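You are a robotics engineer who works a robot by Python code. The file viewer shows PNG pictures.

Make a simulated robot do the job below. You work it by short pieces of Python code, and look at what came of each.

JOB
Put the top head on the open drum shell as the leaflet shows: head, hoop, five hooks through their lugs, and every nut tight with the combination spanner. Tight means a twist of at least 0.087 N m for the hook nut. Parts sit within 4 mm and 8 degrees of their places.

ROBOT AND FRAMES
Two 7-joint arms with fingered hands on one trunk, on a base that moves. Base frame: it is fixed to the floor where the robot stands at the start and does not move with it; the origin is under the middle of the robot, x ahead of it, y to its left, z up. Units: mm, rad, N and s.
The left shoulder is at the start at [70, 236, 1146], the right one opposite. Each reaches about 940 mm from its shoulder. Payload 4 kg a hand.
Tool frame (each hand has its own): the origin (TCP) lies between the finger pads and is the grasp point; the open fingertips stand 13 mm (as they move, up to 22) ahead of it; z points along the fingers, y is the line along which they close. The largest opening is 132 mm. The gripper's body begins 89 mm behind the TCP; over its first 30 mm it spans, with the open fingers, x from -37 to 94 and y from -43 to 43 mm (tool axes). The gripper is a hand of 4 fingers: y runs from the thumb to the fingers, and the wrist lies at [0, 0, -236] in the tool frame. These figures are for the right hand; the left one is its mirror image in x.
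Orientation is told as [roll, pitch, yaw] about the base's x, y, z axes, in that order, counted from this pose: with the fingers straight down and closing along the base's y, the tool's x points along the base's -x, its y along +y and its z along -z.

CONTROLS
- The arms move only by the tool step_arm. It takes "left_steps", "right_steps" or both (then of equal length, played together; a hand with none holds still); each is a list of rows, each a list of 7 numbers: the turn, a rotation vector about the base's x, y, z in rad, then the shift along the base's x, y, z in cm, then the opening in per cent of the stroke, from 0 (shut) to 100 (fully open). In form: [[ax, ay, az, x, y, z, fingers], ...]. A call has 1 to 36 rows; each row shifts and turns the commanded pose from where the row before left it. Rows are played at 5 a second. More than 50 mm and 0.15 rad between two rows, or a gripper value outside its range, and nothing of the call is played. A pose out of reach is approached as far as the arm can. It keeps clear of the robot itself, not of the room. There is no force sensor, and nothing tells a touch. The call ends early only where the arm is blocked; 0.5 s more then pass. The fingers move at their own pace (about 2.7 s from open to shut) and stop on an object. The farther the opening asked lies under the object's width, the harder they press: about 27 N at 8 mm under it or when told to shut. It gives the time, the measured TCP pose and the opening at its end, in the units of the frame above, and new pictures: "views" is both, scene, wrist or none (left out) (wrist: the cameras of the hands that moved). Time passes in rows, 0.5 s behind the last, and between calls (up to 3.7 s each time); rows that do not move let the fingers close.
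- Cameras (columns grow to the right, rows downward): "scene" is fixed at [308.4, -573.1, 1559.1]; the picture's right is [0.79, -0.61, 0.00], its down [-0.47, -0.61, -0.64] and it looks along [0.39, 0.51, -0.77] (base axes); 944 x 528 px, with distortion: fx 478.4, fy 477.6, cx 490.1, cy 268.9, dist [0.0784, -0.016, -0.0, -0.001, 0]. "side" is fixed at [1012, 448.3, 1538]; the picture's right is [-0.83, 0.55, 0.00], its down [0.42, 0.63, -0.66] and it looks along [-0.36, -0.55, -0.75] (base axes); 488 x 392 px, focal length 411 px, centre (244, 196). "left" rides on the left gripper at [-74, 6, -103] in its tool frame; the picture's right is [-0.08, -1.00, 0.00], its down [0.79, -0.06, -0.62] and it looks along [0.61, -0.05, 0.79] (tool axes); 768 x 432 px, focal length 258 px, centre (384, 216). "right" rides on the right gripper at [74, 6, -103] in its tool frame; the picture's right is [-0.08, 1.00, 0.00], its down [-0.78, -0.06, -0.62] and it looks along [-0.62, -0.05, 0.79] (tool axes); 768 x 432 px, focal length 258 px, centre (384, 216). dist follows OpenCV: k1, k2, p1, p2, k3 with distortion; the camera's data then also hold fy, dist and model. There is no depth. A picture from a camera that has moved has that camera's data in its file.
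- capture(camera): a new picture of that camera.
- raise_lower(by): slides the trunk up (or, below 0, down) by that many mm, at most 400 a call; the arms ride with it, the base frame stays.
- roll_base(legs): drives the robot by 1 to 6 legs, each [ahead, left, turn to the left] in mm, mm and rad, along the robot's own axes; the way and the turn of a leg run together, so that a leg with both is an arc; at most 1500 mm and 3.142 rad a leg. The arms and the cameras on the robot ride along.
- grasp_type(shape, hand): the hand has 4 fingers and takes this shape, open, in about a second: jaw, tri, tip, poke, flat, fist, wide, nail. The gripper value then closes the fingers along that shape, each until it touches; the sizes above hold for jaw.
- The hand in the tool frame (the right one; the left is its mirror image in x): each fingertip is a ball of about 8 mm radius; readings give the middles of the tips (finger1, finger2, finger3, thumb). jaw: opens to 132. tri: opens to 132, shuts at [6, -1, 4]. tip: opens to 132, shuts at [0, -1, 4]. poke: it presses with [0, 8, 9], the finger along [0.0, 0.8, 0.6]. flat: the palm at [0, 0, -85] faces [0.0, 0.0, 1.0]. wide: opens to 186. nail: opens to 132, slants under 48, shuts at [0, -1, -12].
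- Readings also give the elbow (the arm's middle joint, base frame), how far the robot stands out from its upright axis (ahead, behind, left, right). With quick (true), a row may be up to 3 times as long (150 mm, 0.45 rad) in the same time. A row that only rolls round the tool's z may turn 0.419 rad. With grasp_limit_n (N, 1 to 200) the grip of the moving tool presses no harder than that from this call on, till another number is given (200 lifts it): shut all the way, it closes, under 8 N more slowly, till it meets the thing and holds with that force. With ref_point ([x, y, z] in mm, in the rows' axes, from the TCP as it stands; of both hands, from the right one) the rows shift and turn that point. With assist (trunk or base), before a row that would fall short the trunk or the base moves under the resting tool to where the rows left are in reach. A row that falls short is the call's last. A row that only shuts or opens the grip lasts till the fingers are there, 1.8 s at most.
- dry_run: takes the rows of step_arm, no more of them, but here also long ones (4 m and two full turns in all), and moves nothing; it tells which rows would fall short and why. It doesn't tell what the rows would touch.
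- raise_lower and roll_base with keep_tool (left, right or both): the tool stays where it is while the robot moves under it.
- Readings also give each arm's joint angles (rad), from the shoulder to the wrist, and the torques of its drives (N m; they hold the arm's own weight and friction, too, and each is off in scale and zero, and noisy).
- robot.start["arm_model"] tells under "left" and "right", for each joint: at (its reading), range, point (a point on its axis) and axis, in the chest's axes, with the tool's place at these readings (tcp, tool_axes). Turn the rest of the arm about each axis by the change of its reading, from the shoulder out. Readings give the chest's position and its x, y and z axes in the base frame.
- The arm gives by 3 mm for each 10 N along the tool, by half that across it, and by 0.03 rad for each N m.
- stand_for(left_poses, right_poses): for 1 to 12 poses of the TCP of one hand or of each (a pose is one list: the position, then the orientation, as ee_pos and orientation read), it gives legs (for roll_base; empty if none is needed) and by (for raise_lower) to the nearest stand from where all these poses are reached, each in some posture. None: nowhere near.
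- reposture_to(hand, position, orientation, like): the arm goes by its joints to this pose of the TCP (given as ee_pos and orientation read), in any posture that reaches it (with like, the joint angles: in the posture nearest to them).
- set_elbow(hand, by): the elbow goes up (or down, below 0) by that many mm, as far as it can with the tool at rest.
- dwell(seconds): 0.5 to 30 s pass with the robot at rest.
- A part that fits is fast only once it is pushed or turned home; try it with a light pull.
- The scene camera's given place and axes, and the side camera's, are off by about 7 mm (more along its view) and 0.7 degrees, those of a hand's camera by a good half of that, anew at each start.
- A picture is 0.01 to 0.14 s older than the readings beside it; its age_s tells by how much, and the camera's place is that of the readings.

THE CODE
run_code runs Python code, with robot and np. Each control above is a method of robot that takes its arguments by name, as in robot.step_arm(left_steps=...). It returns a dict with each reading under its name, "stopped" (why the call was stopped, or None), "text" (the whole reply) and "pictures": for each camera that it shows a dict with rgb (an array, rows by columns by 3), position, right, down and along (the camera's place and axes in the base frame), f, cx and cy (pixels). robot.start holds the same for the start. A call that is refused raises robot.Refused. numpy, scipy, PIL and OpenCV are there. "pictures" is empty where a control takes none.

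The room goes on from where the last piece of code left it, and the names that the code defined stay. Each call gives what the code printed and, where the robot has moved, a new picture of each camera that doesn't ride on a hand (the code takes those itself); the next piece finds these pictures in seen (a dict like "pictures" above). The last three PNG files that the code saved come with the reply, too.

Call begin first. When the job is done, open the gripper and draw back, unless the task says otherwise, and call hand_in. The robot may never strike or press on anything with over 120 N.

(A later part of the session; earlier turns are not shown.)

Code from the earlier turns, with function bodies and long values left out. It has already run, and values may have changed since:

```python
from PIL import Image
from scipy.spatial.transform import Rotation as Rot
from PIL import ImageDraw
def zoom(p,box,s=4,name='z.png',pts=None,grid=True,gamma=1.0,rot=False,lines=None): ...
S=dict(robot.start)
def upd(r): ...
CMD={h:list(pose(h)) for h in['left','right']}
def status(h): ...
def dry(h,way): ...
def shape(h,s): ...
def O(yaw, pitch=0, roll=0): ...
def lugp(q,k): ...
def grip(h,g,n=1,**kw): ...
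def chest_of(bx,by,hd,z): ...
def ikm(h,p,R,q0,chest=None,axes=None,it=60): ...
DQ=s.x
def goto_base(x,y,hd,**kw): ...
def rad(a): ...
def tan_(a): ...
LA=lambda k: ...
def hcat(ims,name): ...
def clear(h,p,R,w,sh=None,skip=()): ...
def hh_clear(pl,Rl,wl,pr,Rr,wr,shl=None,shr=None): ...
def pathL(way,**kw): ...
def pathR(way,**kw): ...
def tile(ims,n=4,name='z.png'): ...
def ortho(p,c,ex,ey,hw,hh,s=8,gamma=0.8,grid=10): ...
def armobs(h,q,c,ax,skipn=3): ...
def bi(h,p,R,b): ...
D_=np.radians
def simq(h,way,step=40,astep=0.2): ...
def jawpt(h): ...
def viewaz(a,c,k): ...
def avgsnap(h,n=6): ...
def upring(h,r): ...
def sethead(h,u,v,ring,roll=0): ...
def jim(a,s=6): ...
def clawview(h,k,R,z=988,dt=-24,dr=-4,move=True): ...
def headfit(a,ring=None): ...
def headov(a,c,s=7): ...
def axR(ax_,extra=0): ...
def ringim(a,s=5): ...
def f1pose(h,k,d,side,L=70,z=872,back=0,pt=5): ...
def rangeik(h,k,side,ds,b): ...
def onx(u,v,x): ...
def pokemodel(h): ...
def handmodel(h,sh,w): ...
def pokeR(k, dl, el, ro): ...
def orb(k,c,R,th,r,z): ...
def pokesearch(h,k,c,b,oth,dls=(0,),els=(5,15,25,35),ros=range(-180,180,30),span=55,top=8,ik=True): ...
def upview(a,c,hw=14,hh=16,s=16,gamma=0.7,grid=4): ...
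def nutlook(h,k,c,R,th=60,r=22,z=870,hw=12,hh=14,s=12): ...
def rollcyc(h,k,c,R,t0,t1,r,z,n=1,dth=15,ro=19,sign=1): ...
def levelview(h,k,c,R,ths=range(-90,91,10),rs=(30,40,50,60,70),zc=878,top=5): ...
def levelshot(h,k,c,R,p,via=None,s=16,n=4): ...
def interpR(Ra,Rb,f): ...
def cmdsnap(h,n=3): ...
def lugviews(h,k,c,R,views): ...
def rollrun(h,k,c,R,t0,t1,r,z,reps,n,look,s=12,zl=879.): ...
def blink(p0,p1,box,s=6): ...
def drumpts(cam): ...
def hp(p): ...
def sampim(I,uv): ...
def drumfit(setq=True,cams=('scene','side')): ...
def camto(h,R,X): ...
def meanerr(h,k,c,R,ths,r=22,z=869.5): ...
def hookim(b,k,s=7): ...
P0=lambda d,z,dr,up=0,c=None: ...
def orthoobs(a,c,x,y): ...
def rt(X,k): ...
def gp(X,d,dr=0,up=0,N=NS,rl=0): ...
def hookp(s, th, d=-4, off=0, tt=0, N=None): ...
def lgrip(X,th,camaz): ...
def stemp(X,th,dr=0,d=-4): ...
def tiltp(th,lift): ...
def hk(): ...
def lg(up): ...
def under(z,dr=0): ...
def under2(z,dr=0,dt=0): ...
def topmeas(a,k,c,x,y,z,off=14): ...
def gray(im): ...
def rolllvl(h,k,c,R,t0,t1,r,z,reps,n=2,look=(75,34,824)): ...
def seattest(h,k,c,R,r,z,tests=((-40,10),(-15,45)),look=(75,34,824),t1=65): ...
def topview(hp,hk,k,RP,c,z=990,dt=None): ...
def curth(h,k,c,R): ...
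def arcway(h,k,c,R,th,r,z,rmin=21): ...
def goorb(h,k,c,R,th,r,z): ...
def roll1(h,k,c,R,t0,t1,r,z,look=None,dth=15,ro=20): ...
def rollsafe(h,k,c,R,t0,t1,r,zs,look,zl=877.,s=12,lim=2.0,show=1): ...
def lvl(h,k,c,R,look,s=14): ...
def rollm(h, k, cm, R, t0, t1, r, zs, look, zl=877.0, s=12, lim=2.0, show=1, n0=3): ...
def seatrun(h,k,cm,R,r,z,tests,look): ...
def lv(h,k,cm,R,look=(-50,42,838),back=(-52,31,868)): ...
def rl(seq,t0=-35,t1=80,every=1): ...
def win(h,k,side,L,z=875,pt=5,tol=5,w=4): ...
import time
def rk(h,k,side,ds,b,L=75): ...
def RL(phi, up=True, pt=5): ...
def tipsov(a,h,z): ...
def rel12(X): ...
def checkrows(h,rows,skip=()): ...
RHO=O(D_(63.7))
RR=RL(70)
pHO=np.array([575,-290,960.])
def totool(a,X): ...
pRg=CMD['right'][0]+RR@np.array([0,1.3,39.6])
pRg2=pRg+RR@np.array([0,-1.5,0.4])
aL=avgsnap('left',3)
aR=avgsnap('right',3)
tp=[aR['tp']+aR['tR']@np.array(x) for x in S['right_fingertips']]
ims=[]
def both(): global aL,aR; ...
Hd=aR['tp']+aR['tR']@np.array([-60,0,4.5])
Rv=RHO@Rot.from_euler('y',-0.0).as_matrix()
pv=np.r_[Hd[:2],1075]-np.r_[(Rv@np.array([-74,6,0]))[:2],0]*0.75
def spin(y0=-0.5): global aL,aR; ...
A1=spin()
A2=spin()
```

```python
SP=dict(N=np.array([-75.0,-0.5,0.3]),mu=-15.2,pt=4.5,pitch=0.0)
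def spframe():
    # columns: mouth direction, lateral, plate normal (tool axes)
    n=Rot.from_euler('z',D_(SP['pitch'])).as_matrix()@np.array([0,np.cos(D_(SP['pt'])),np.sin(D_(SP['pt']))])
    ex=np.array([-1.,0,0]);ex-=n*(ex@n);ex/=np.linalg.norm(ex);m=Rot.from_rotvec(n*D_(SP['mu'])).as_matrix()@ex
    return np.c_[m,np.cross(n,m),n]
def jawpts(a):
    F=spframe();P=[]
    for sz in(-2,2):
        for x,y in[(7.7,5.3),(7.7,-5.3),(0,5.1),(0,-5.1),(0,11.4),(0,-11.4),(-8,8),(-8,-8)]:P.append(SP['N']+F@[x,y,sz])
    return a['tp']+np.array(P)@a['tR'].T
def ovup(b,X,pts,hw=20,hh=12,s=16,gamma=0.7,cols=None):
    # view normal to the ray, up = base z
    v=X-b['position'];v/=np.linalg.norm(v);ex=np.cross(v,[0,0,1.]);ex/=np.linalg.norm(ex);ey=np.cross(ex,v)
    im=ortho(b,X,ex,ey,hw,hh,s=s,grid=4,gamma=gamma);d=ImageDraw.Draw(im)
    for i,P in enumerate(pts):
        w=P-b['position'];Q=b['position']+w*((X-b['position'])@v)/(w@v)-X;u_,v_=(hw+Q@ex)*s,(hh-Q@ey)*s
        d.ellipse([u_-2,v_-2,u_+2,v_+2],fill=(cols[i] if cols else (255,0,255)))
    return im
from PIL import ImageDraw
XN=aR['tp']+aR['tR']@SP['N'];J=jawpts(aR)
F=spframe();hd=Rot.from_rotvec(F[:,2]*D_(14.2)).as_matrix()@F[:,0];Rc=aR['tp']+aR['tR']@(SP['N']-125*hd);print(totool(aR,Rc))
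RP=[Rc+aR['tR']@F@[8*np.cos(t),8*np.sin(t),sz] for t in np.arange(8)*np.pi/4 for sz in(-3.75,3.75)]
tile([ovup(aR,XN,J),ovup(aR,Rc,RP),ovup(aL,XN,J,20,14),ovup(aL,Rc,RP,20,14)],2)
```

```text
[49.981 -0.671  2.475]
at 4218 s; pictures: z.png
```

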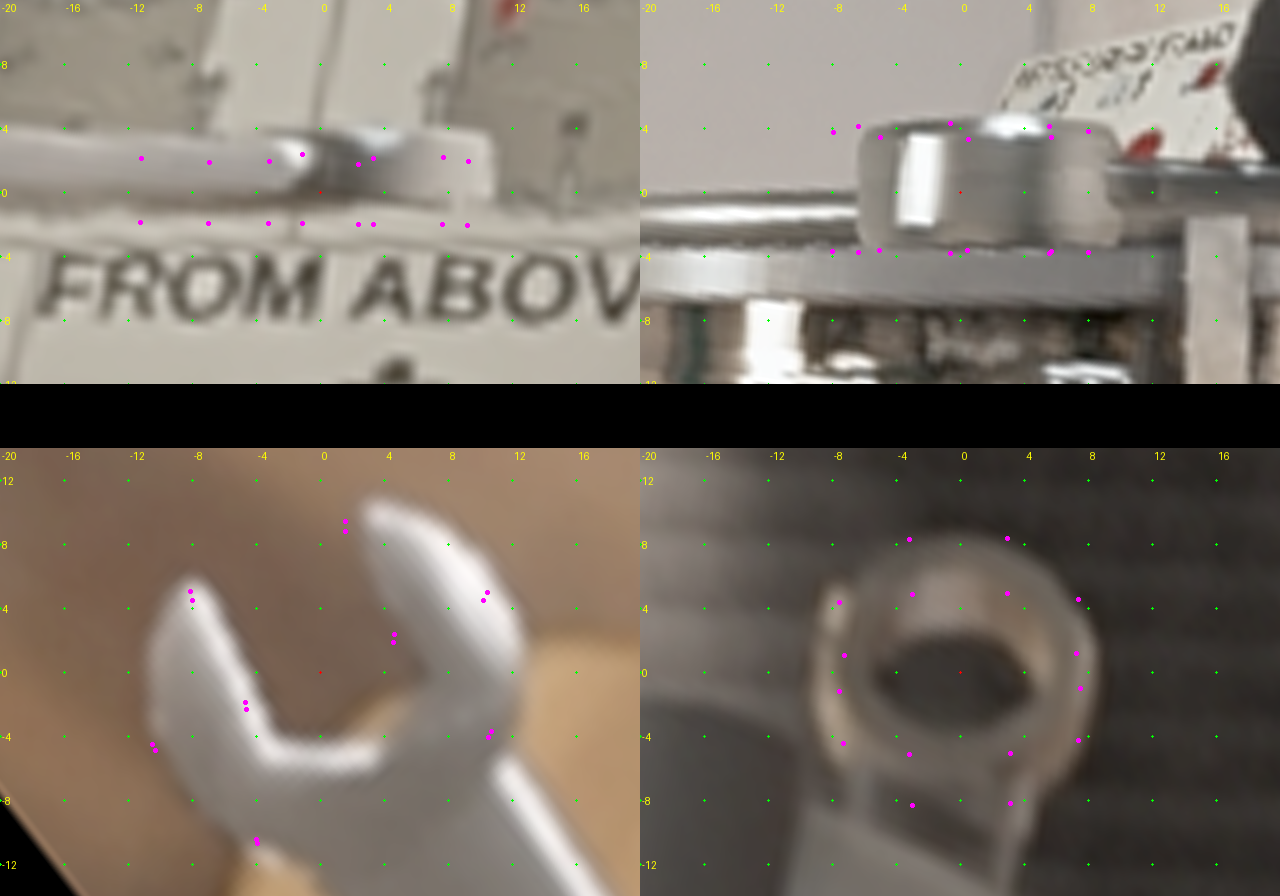

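```python
SP.update(N=np.array([-75.6,1.1,-0.9]),mu=-15.6,pt=4.5,pitch=-0.5)
F=spframe();hd=Rot.from_rotvec(F[:,2]*D_(14.2)).as_matrix()@F[:,0];print(SP['N']-125*hd)
def wp(c,k,m,back=0,lat=0,dz=0,up=True,pit=0,rol=0):
    # m: azimuth (deg, from LA) of the nut corner that points out of the mouth's back; lat>0: CCW side
    A=LA(k)+D_(m);md=-rad(A);n=np.array([0,0,1.]) if up else np.array([0,0,-1.]);W=np.c_[md,np.cross(n,md),n]
    W=Rot.from_rotvec(-tan_(A)*D_(pit)).as_matrix()@Rot.from_rotvec(rad(A)*D_(rol)).as_matrix()@W
    R=W@spframe().T;X=c+back*rad(A)+lat*tan_(A)+[0,0,dz];return X-R@SP['N'],R
def obsp(c,k,beta,eps,D=140,o=18,ro=0,side=-1):
    # left camera at azimuth LA+beta, elevation eps; the hand lies to the CW (side=-1) or CCW side, ro>0: rolled up
    A=LA(k)+D_(beta);l=-(rad(A)*np.cos(D_(eps))+np.array([0,0,np.sin(D_(eps))]));C=c-D*l
    s=side*tan_(A);u=np.cross(l,s)*np.sign(np.cross(l,s)[2]);s=s*np.cos(D_(ro))+u*np.sin(D_(ro))
    z=l*np.cos(D_(o))-s*np.sin(D_(o));x=s*np.cos(D_(o))+l*np.sin(D_(o));R=np.c_[x,np.cross(z,x),z]
    return C-R@np.array([-74,6,-103.]),R
c0=np.r_[lugp(DQ,0)[:2],875.]
for beta,eps,D,o,ro in[(-60,15,150,10,0),(-60,15,170,10,20),(-40,15,150,10,0),(-40,15,170,10,30),(-40,20,170,10,60),(-20,20,170,10,30)]:
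    p,R=obsp(c0,0,beta,eps,D,o,ro);m=beta+8
    print(beta,eps,D,o,ro,clear('left',p,R,0,sh='jaw'),hh_clear(p,R,0,*wp(c0,0,m,15),4,shl='jaw'),[bi('left',p,R,b) for b in[(100,-120,0,1200),(20,-60,-0.2,1200)]])
```

```text
[49.358 -0.223  2.059]
-60 15 150 10 0 (-16.3, 'fintip', 'shell') (34.8, 'cam', 'fintip') [(0.53, 4, (51, 'lug4'), [0.4, 1.2, -0.9, 2.0, -0.3, 0.4, 0.9]), (0.61, 4, (51, 'lug4'), [0.4, 1.2, -0.9, 1.9, -0.2, 0.4, 1.0])]
-60 15 170 10 20 (-3.0, 'fintip', 'shell') (37.4, 'fintip', 'fintip') [(0.44, 4, (65, 'hook4'), [1.4, 1.3, -2.1, 2.1, 0.1, 0.4, 0.7]), (0.52, 4, (65, 'hook4'), [0.2, 1.2, -0.6, 2.0, -0.3, 0.3, 0.6])]
-40 15 150 10 0 (10.8, 'fintip', 'shell') (34.8, 'cam', 'fintip') [(0.29, 4, (86, 'flange'), [1.1, 1.3, -2.1, 2.2, 0.4, 0.0, 1.0]), (0.36, 4, (86, 'flange'), [1.2, 1.3, -2.1, 2.2, 0.5, -0.1, 1.1])]
-40 15 170 10 30 (15.2, 'findist', 'flange') (36.8, 'findist', 'fintip') [(0.14, 4, (89, 'hoop'), [1.3, 1.4, -2.1, 2.4, 0.3, -0.1, 0.5]), (0.21, 4, (89, 'hoop'), [1.3, 1.4, -2.1, 2.3, 0.3, -0.2, 0.6])]
-40 20 170 10 60 (-1.6, 'fintip', 'flange') (31.0, 'findist', 'findist') [None, (0.09, 4, (77, 'hoop'), [1.5, 1.3, -2.1, 2.4, 0.0, -0.5, 0.4])]
-20 20 170 10 30 (28.3, 'findist', 'flange') (39.8, 'fintip', 'fintip') [None, (0.01, 4, (102, 'hoop'), [1.1, 1.2, -2.1, 2.5, 0.8, -0.8, 0.4])]
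at 4218 s; pictures: none, as the robot has not moved
```

```python
wl=[(np.array([620,-200,1110.]),O(D_(110))),(np.array([580,-20,1110.]),O(D_(170)))];print(simq('left',wl));pathL(wl,step=35,quiet=True)
shape('left','jaw');grip('left',0,2,grasp_limit_n=8)
goto_base(20,-60,-0.2)
print([rk('right',0,1,ds,(*S['robot x, y, heading'],1196)) for ds in[(-50,-25,0,30)]])
p,R=wp(c0,0,-30,30);wr=[(p+[-30,0,60],R),(p,R)];print(simq('right',wr),dry('right',wr)[:40],clear('right',p,R,4))
```

```text
((0.13, 5, 10), (214, 'hook1', 24), array([ 2.76,  0.8 , -2.26,  2.22, -1.34,  0.75,  1.35]))
hand-hand (64.0, 'fintip', 'fin')
base None [20.3, -54.5, -0.205] [[453.8, 108.0, 1109.6], [456.8, -162.6, 957.9]]
[(0.31, (0.42, 5), (31, 'lug1'), [0.9, 0.4, -2.1, 1.8, 1.0, -0.2, 0.7], [1.1, 0.3, -1.9, 0.9, 0.4, 1.6, 1.4])]
((0.49, 3, 0), (85, 'slab', 20), array([ 1.04,  0.61, -2.01,  1.79,  0.51,  0.39,  0.99])) every row is in reach
right fingertips a (64.0, 'findist', 'lug0')
at 4231 s; pictures: scene, side
```

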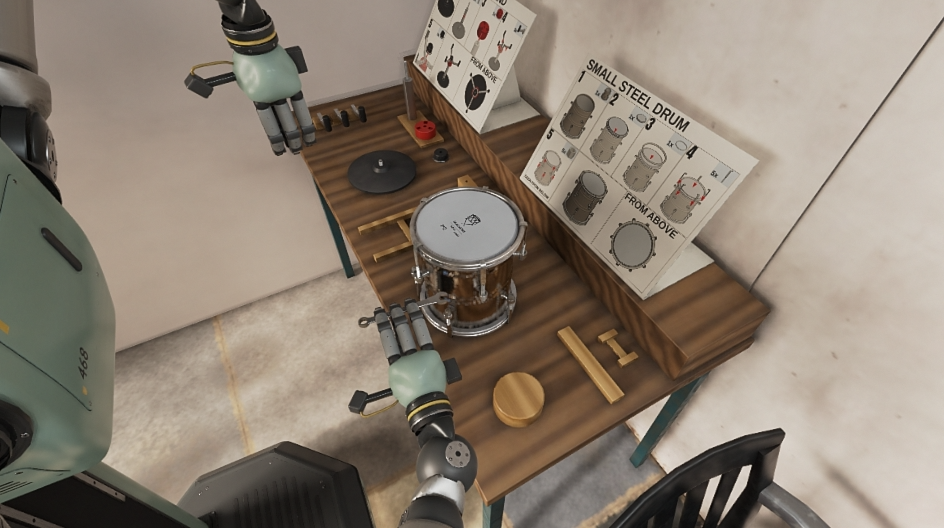

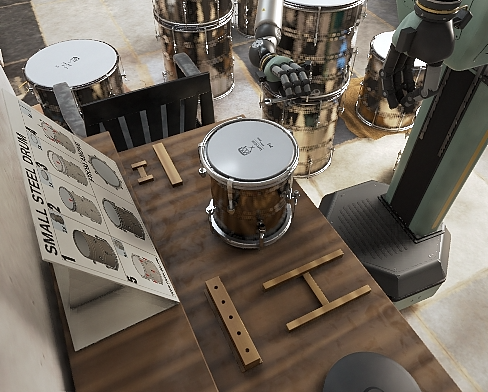

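```python
_hm2=handmodel;HOLD=True
def handmodel(h,sh,w):
    Sp,Nm=_hm2(h,sh,w)
    if h=='right' and HOLD:
        F=spframe();hd=Rot.from_rotvec(F[:,2]*D_(14.2)).as_matrix()@F[:,0]
        E=[np.r_[SP['N']-L*hd,5.2] for L in range(20,121,10)]+[np.r_[SP['N']-125*hd,8]];n1=len(E)
        E+=[np.r_[SP['N']+F@[x,y,0],r] for x,y,r in[(6,6.8,2),(6,-6.8,2),(1,8.5,2.8),(1,-8.5,2.8),(-5,7.5,2.8),(-5,-7.5,2.8),(-9,0,3)]]
        Sp=np.vstack([Sp,E]);Nm=np.r_[Nm,['sphandle']*n1,['sphead']*(len(E)-n1)]
    return Sp,Nm
skw=[('sphead','lug'),('sphead','hook')]
pathR(wr,step=25,quiet=True)
pl,Rl=obsp(c0,0,-40,15,155,10,10);wl=[(pl+[-40,60,120],interpR(CMD['left'][1],Rl,0.6)),(pl+[-30,30,20],Rl),(pl,Rl)];print(simq('left',wl),dry('left',wl)[:40],clear('left',pl,Rl,0))
pathL(wl,step=30,quiet=True);upd(robot.dwell(seconds=0.5))
def two(c,hw=24,hh=14,s=13,n=3,show=True):
    global aL,aR
    aL=avgsnap('left',n);aR=avgsnap('right',n);J=jawpts(aR)
    ims=[ovup(aR,c,J,hw,hh,s),ovup(aL,c,J,hw,hh,s)]
    if show:tile(ims,2)
    return ims
two(c0,34,20,9);print(status('left'));print(status('right'));print(viewaz(aR,c0,0),viewaz(aL,c0,0))
```

```text
hand-hand (182.7, 'findist', 'findist')
((0.06, 4, 5), (84, 'flange', 24), array([ 1.21,  1.32, -2.08,  2.22,  0.45, -0.16,  0.92])) every row is in reach
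left fingertips at (12.1, 'fintip', 'shell')
hand-hand (21.4, 'fintip', 'sphead')
left p=[561.1   3.  888.4] o=[ 1.282  0.12  -2.515] w=0.2 err=[ 2.3 -0.6 -0.7] aerr=[-0.001 -0.    -0.001] q=[ 1.32  1.3  -2.2   2.22  0.48 -0.17  0.93]
right p=[454.  -24.9 874.9] o=[ 1.652  0.008 -0.278] w=0.0 err=[1.2 0.5 0.3] aerr=[ 0.002 -0.001  0.003] q=[ 1.09  0.59 -2.09  1.79  0.58  0.38  1.02]
13.39991127325294 -42.376786961250076
at 4239 s; pictures: scene, side, z.png
```

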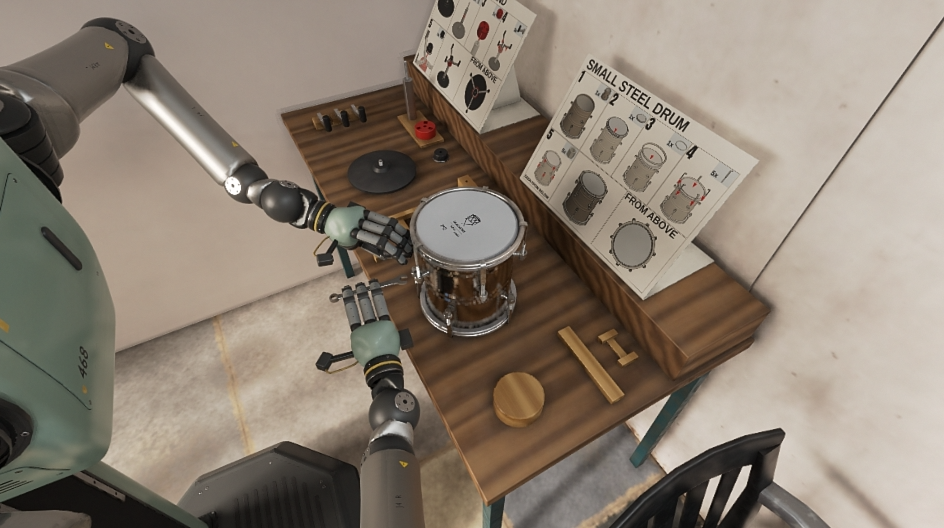

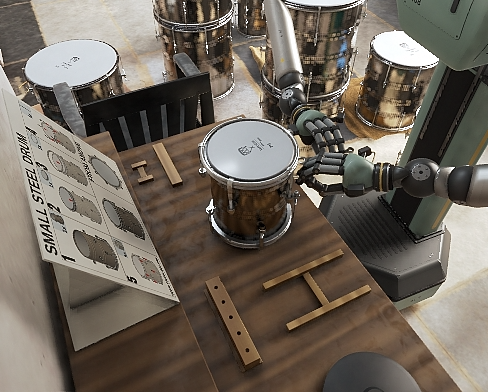

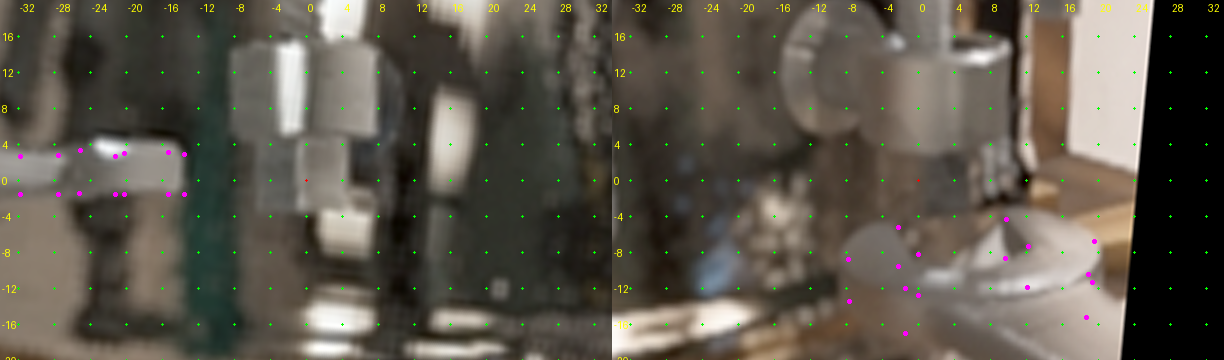

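```python
def losclear(C,Xs,hands):
    best=1e9
    for h,p,R,w in hands:
        Sp,Nm=handmodel(h,'jaw',w);keep=~np.isin(Nm,['sphead','sphandle','cam']);Q=p+Sp[keep,:3]@R.T;r=Sp[keep,3]
        for X in Xs:
            d=X-C;t=np.clip((Q-C)@d/(d@d),0,1);best=min(best,(np.linalg.norm(Q-C-t[:,None]*d,axis=1)-r).min())
    return best
def obssearch(c,k,m,up=True,b=None,stroke=20,top=6,sides=(-1,)):
    pr,Rr=wp(c,k,m,10,up=up);out=[];A=LA(k)+D_(m);Xs=[c+6*tan_(A),c-6*tan_(A)]
    ch=chest_of(*(b or (*S['robot x, y, heading'],S['chest position'][2])))
    for side in sides:
     for db in(-25,-15,-8,0,8,15):
      for eps in(-12,8,15,22,30):
        for D in(140,160,180,205):
          for o in(10,16):
            for ro in(-20,0,25,50,80):
                p,R=obsp(c,k,m+db,eps,D,o,ro,side);C=p+R@np.array([-74,6,-103.])
                sc=abs(db)*0.4+D*0.1+abs(eps-18)*0.15
                if losclear(C,Xs,[('right',pr,Rr,4),('left',p,R,0)])<0.5:continue
                c1=clear('left',p,R,0,sh='jaw')[0]
                if c1<8:continue
                out.append((round(sc,1),(m+db,eps,D,o,ro,side),c1,p,R))
    out.sort(key=lambda x:x[0]);res=[]
    for sc,par,c1,p,R in out:
        hh=min(hh_clear(p,R,0,*wp(c,k,m+dm,bk,up=up),4,shl='jaw')[0] for dm,bk in[(0,25),(-6,5),(0,0),(stroke,0),(stroke,20)])
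        if hh<10:continue
        best=None
        for s_ in[np.array(S['left_joint angles']),np.array([1.3,1.3,-2.2,2.2,0.5,-0.2,0.9]),np.array([1.3,1.0,-2.0,1.8,0.3,0.5,-2.0])]:
            q,mg,j=ikm('left',p,R,s_,*ch,it=40)
            if mg>0.08 and armobs('left',q,*ch)[0]>10:best=(round(float(mg),2),j,np.round(q,1).tolist());break
        if best:res.append((sc,par,c1,hh,best))
        if len(res)>=top:break
    return res
t0=time.time()
for r in obssearch(c0,0,-54):print(r)
print(time.time()-t0)
```

```text
(16.4, (-54, 15, 160, 10, -20, -1), 8.1, 17.6, (0.52, 3, [1.2, 1.3, -2.0, 2.0, 0.4, 0.2, 1.5]))
(16.6, (-54, 22, 160, 10, -20, -1), 10.2, 18.3, (0.46, 4, [1.3, 1.3, -2.0, 2.1, 0.2, 0.2, 1.5]))
(17.8, (-54, 30, 160, 10, -20, -1), 11.0, 20.0, (0.4, 4, [1.4, 1.3, -2.0, 2.1, 0.0, 0.1, 1.6]))
(18.4, (-54, 15, 180, 10, -20, -1), 23.5, 19.5, (0.5, 4, [1.2, 1.3, -2.1, 2.0, 0.4, 0.3, 1.4]))
(18.4, (-54, 15, 180, 10, 0, -1), 20.9, 21.3, (0.45, 4, [1.3, 1.4, -2.1, 2.1, 0.3, 0.2, 1.1]))
(18.4, (-54, 15, 180, 10, 25, -1), 10.4, 22.8, (0.37, 4, [1.4, 1.4, -2.0, 2.1, 0.1, 0.1, 0.7]))
13.54838228225708
at 4239 s; pictures: none, as the robot has not moved
```

```python
pl,Rl=obsp(c0,0,-54,20,163,10,-20);pathL([(pl+[-12,12,5],Rl),(pl,Rl)],step=10,quiet=True)
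def gow(c,k,m,back,lat=0,dz=0,step=4,up=True,hh=6,**kw):
    pathR([wp(c,k,m,back,lat,dz,up=up,**kw)],step=step,astep=0.06,quiet=True,skip=skw,tol=2,hh=hh)
gow(c0,0,-54,30,step=12);gow(c0,0,-54,18);upd(robot.dwell(seconds=0.5))
two(c0,22,13,15);print(status('left'));print(status('right'));print(viewaz(aR,c0,0),viewaz(aL,c0,0))
```

```text
hand-hand (24.5, 'fintip', 'sphead')
hand-hand (18.4, 'fintip', 'sphead')
hand-hand (20.5, 'fintip', 'sphead')
left p=[562.5  10.2 868.6] o=[ 1.263 -0.385 -2.602] w=0.2 err=[ 1.3  0.6 -0.1] aerr=[-0.    -0.    -0.007] q=[ 1.3   1.31 -2.1   2.04  0.32  0.19  1.49]
right p=[484.4   1.  875.9] o=[ 1.65   0.003 -0.703] w=0.0 err=[ 1.  -0.3  1.3] aerr=[-0.003 -0.005 -0.003] q=[ 0.88  0.49 -1.99  1.87  0.79 -0.08  0.77]
-8.35225576580865 -57.15164323298379
at 4244 s; pictures: scene, side, z.png
```

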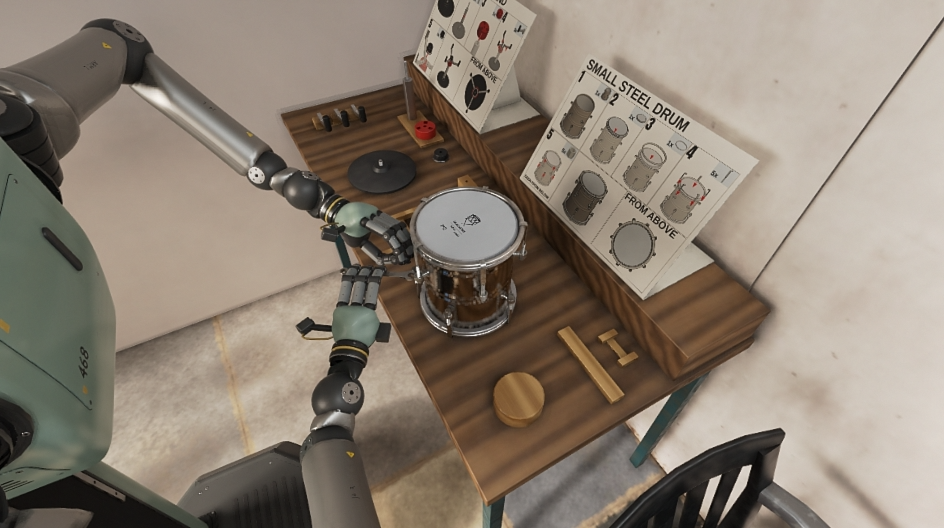

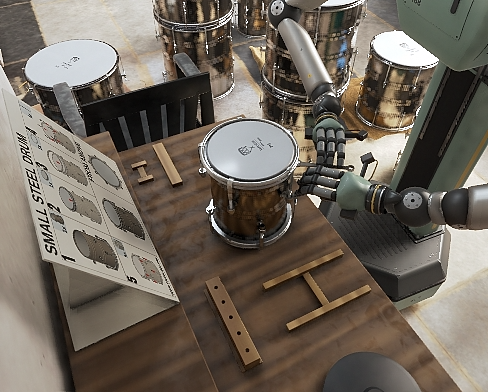

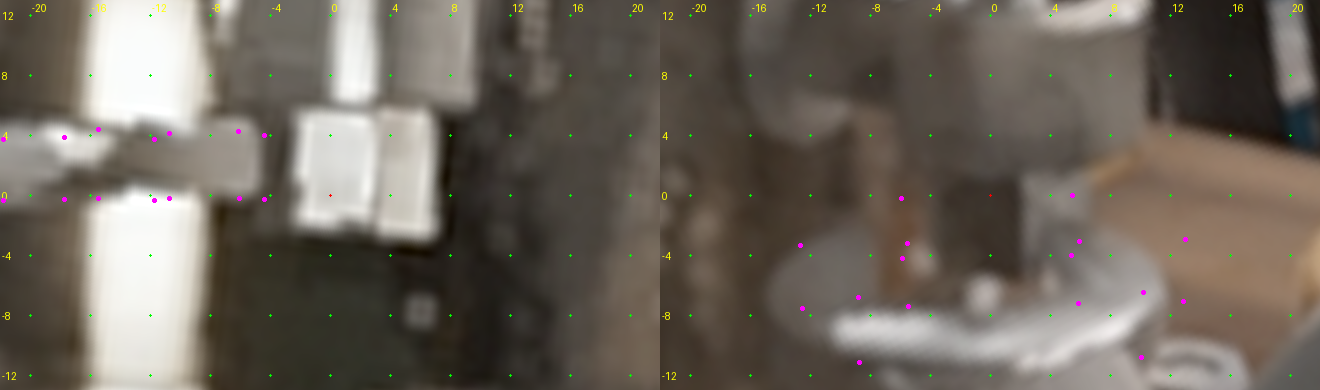

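```python
def solvec(c,xr,xl,zr):
    # c: centre of the views; xr,xl: nut centre in them (less the jaw's own offset from its overlay); zr: wanted jaw height in the right view
    E=[]
    for b in(aR,aL):
        v=c-b['position'];ex=np.cross(v,[0,0,1.]);E.append(ex[:2]/np.linalg.norm(ex))
    cm=c+np.r_[np.linalg.solve(np.array(E),[xr,xl]),zr]
    err=aR['tp']+aR['tR']@SP['N']-(CMD['right'][0]+CMD['right'][1]@SP['N']);print('cm-c',np.round(cm-c,1),'err',np.round(err,1));return cm,cm-err
cm0,cc0=solvec(c0,1.5,2.95,0.7)
gow(cc0,0,-52,13);upd(robot.dwell(seconds=0.5));two(cm0,18,11,18);print(viewaz(aR,c0,0),viewaz(aL,c0,0))
```

```text
cm-c [-2.8 -1.   0.7] err [0.7 0.4 1.6]
hand-hand (27.4, 'fintip', 'sphead')
-4.455798393147859 -57.13538612345988
at 4246 s; pictures: scene, side, z.png
```

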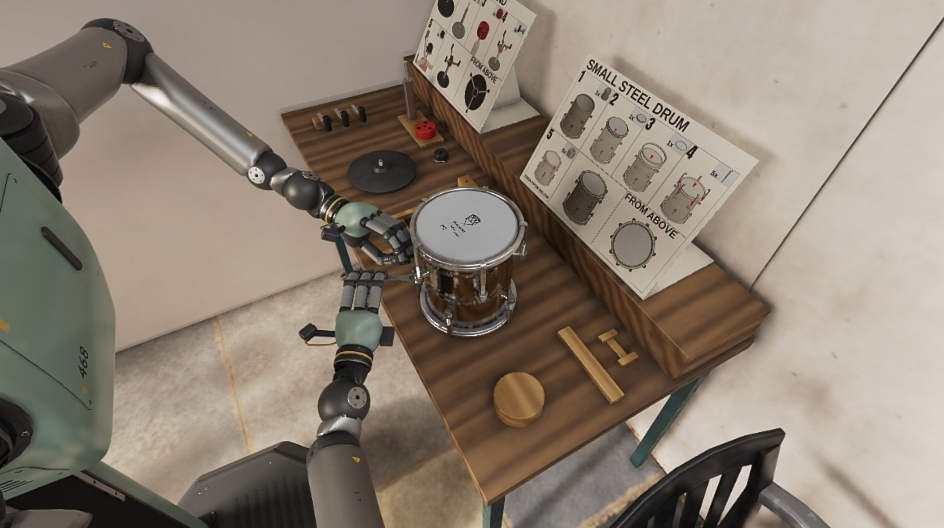

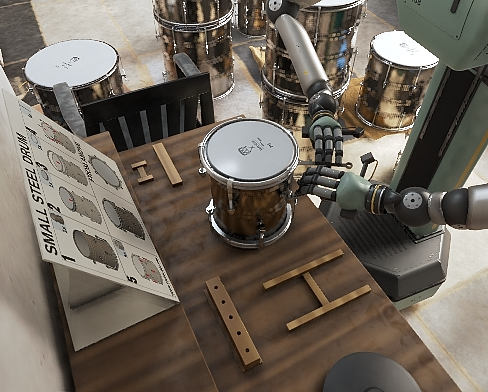

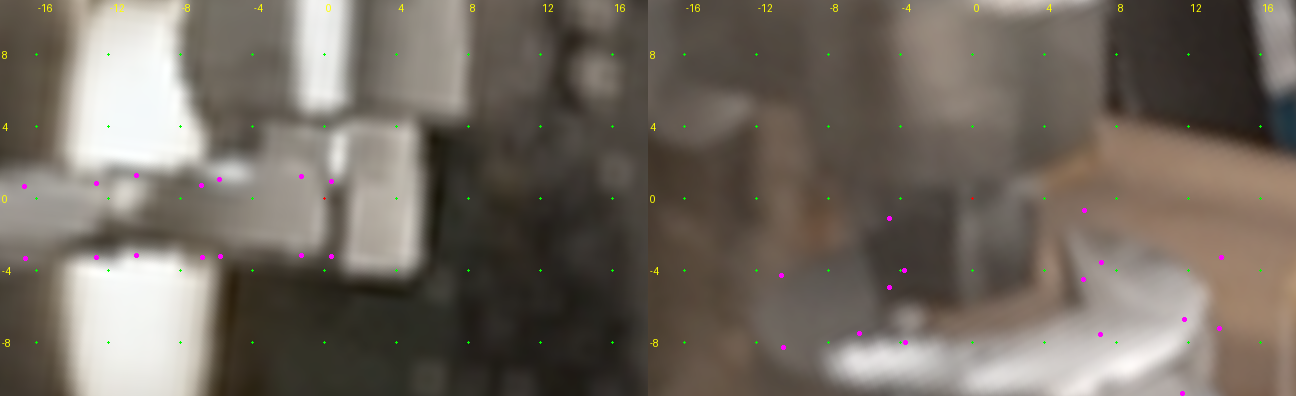

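```python
ims=[]
for bk in(9.5,7):
    gow(cc0,0,-52.5,bk,-0.4,step=1.5);ims+=two(cm0,18,10,16,n=2,show=False);print(bk,np.round(aR['tp']-CMD['right'][0],1),S['right_fingertips'])
tile(ims,2)
```

```text
hand-hand (32.0, 'fintip', 'sphead')
9.5 [ 0.9 -0.1  1.7] [[22.6, 6.6, 5.5], [0.1, 8.5, 4.7], [-23.5, 7.4, 5.0], [0.4, -8.5, 3.5]]
hand-hand (32.1, 'fintip', 'fintip')
7 [-0.5  1.   1. ] [[22.6, 6.6, 5.5], [0.1, 8.5, 4.7], [-23.5, 7.4, 5.0], [0.4, -8.5, 3.5]]
at 4248 s; pictures: scene, side, z.png
```

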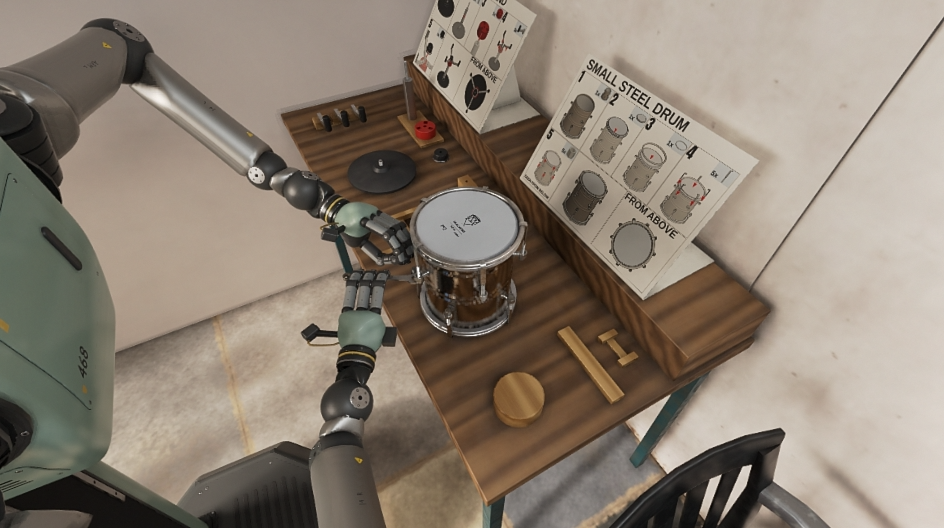

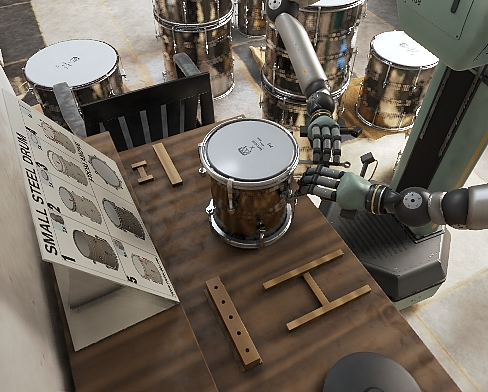

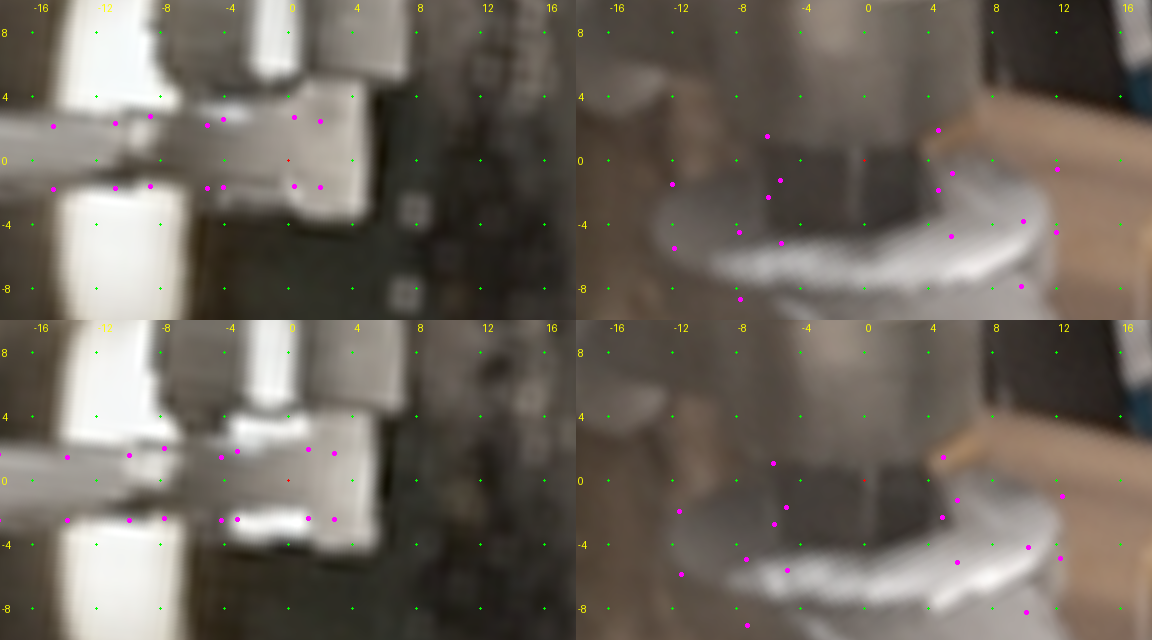

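```python
def nerr(c,k):
    v=aR['tp']+aR['tR']@SP['N']-c;md=aR['tR']@spframe()[:,0];m=(np.degrees(np.arctan2(-md[1],-md[0])-LA(k))+180)%360-180;A=LA(k)+D_(m)
    return 'm %.1f back %.1f lat %.1f dz %.1f'%(m,v@rad(A),v@tan_(A),v[2])
ims=two(cm0,14,9,20,n=4,show=False);print(nerr(cm0,0))
for m in(-56.5,-48.5):
    gow(cc0,0,m,7,-0.4,step=2);ims+=two(cm0,14,9,20,n=3,show=False);print(nerr(cm0,0))
tile(ims,2)
```

```text
m -52.1 back 8.3 lat -0.4 dz -0.5
hand-hand (28.2, 'fintip', 'fintip')
m -56.6 back 6.9 lat 1.7 dz -1.1
hand-hand (29.4, 'fintip', 'fintip')
m -48.5 back 7.8 lat 1.0 dz -1.3
at 4250 s; pictures: scene, side, z.png
```

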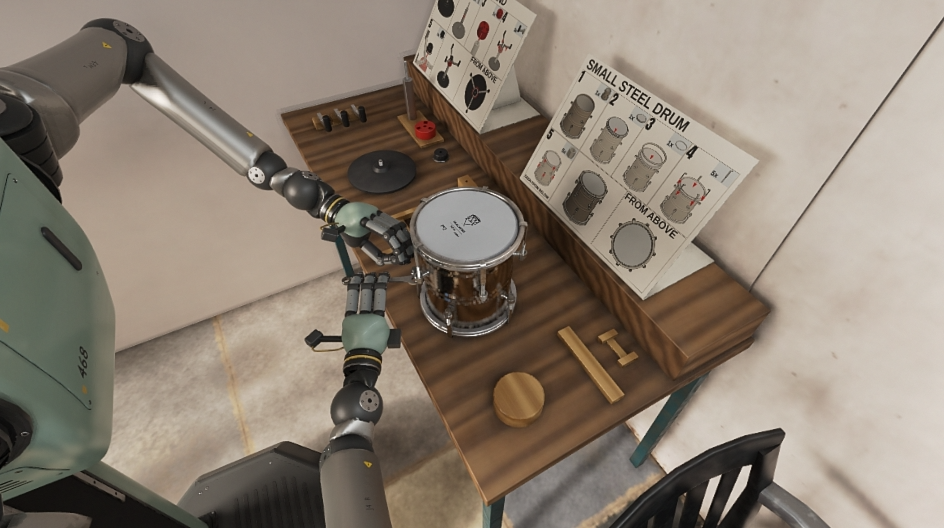

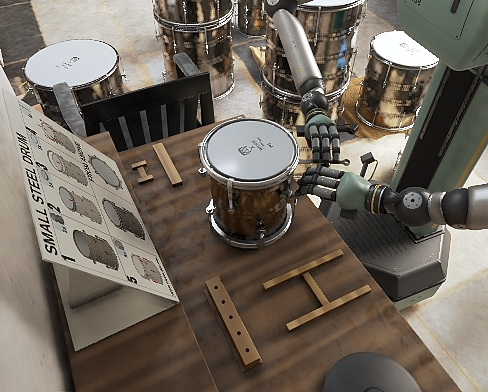

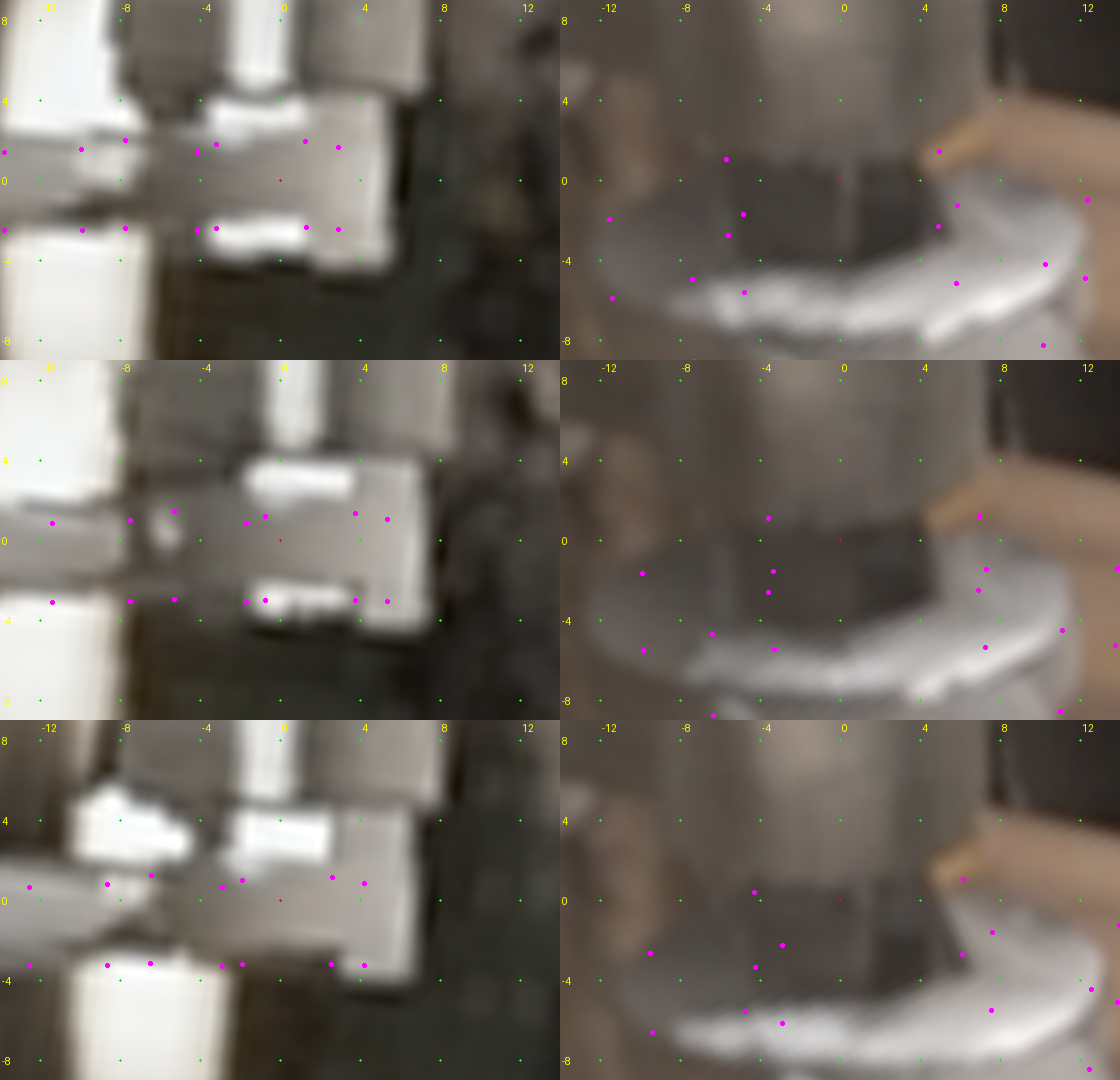

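```python
gow(cc0,0,-52.5,12,-0.4,step=2);upd(robot.dwell(seconds=0.5));ims=two(cm0,14,9,20,n=5,show=False);print(nerr(cm0,0),viewaz(aL,cm0,0),viewaz(aR,cm0,0))
ims+=[ovup(aR,cm0,[],14,9,20,gamma=1.0),ovup(aL,cm0,[],14,9,20,gamma=0.45)]
tile(ims,2)
```

```text
hand-hand (31.6, 'fintip', 'sphead')
m -52.6 back 12.4 lat -1.1 dz -1.9 -58.27331132164413 -5.619671424560806
at 4252 s; pictures: scene, side, z.png
```

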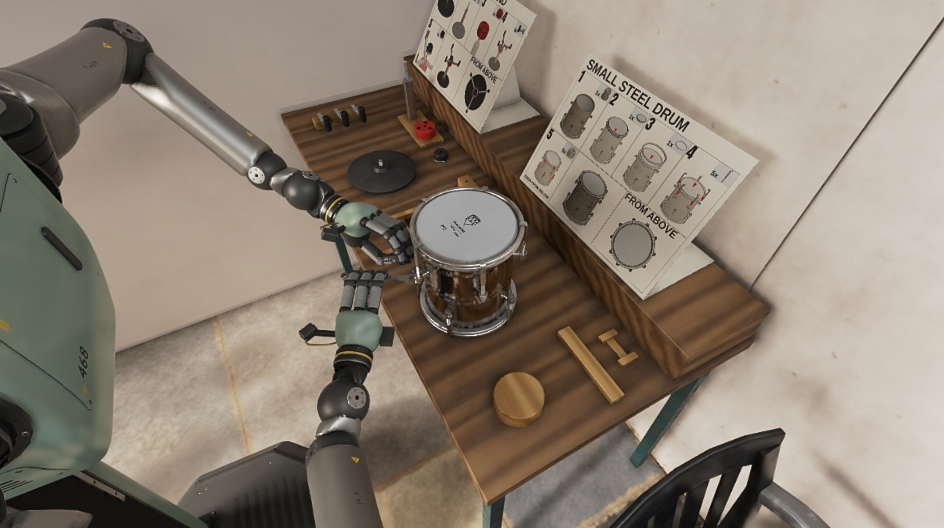

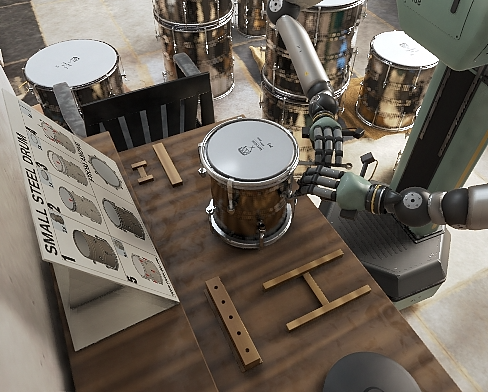

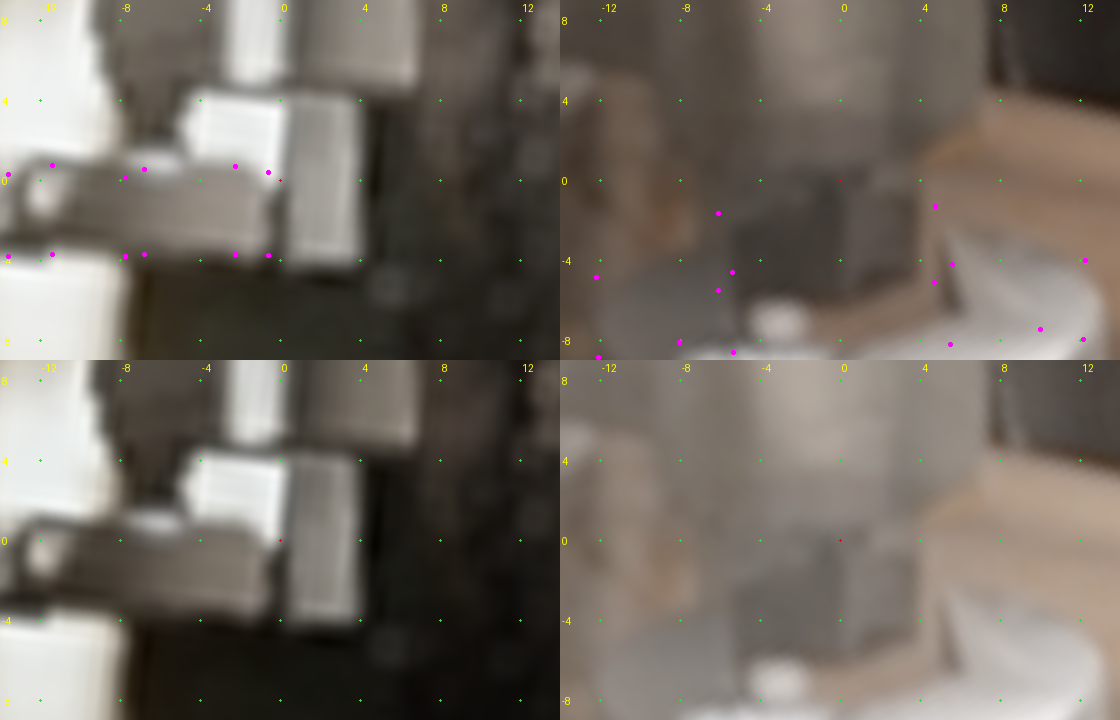

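```python
cc0=cc0+[0,0,0.7];ims=[]
for m,bk in[(-49.5,7),(-49.5,4.5),(-49.5,2)]:
    gow(cc0,0,m,bk,-0.5,step=1.3);ims+=two(cm0,14,9,16,n=2,show=False);print(nerr(cm0,0),S['right_fingertips'])
tile(ims,2)
```

```text
hand-hand (32.3, 'fintip', 'sphead')
m -49.8 back 8.2 lat 0.9 dz -1.3 [[22.6, 6.6, 5.5], [0.1, 8.5, 4.7], [-23.5, 7.4, 5.0], [0.4, -8.5, 3.5]]
hand-hand (34.0, 'fintip', 'fintip')
m -49.8 back 6.1 lat 1.2 dz -1.2 [[22.6, 6.6, 5.5], [0.1, 8.5, 4.7], [-23.5, 7.4, 5.0], [0.4, -8.5, 3.5]]
hand-hand (33.6, 'fintip', 'fintip')
m -49.9 back 2.5 lat 1.6 dz -0.2 [[22.6, 6.6, 5.5], [0.1, 8.5, 4.7], [-23.5, 7.4, 5.0], [0.4, -8.5, 3.5]]
at 4255 s; pictures: scene, side, z.png
```

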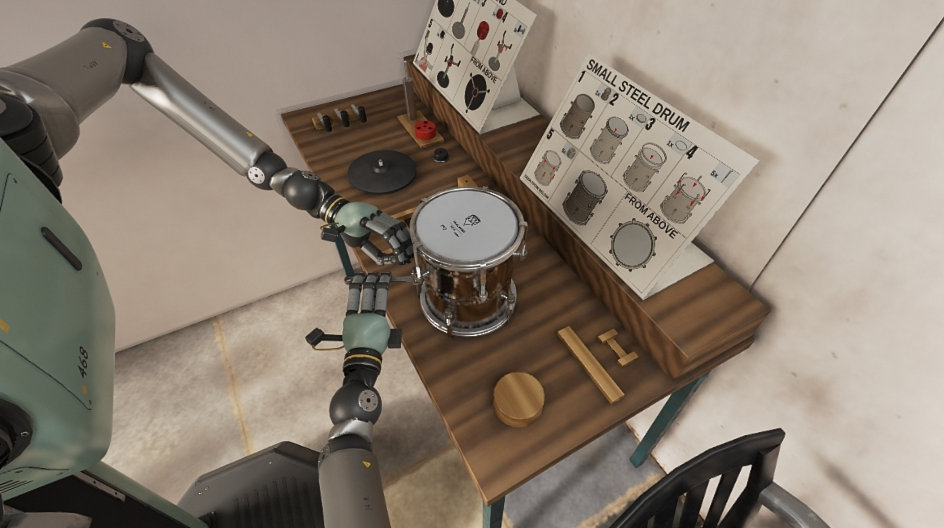

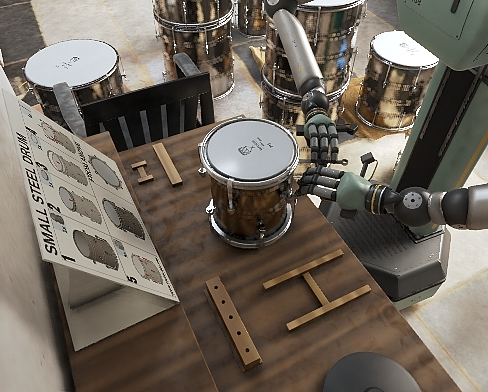

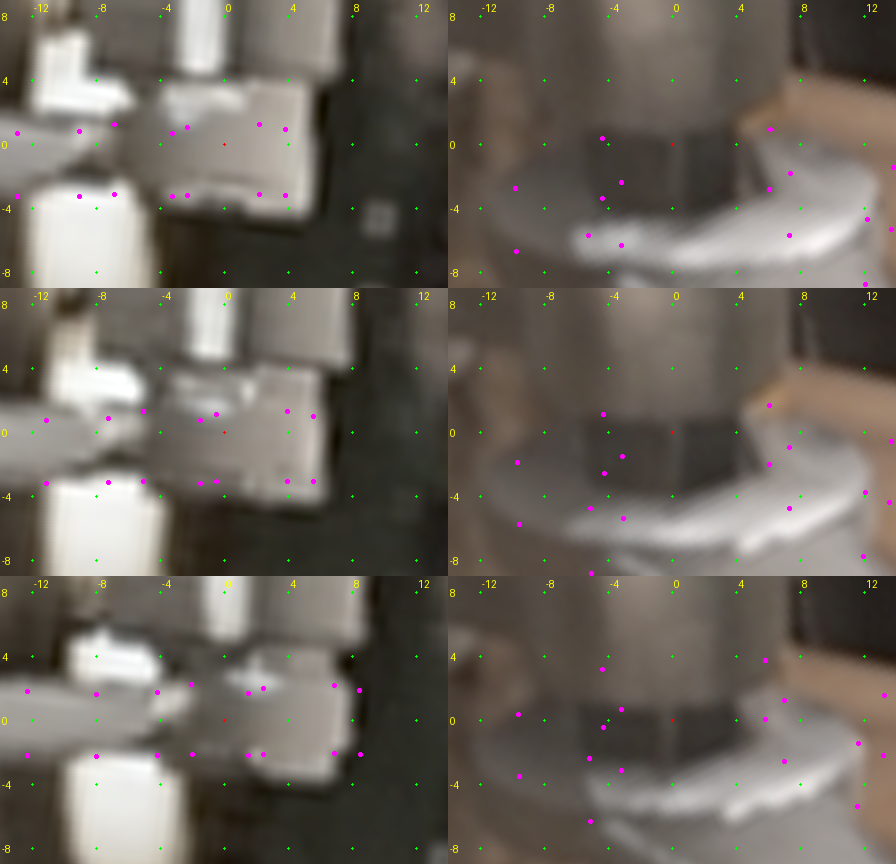

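```python
ims=[]
for m,bk in[(-49.5,0),(-49.5,-1.3)]:
    gow(cc0,0,m,bk,-0.8,step=1.3);ims+=two(cm0,16,10,16,n=3,show=False);print(nerr(cm0,0),S['right_fingertips'])
tile(ims,2)
for k_ in('scene','side'):pass
REFD={k_:avgsnap(k_,3) for k_ in('scene','side')};drumfit(False)
```

```text
hand-hand (32.9, 'fintip', 'fintip')
m -49.9 back 0.2 lat 1.0 dz -1.4 [[22.6, 6.6, 5.5], [0.1, 8.5, 4.7], [-23.5, 7.4, 5.0], [0.4, -8.5, 3.5]]
hand-hand (32.7, 'fintip', 'fintip')
m -49.9 back -1.6 lat 0.1 dz -1.2 [[22.6, 6.6, 5.5], [0.1, 8.5, 4.7], [-23.5, 7.4, 5.0], [0.4, -8.5, 3.5]]
drum shift [ 0.5 -4.2] deg 9.33 cost 4.093 [array([ 1.6, -3.7, 16.7]), array([-0.7, -4.7, 15.4])]
at 4256 s; pictures: scene, side, z.png
```

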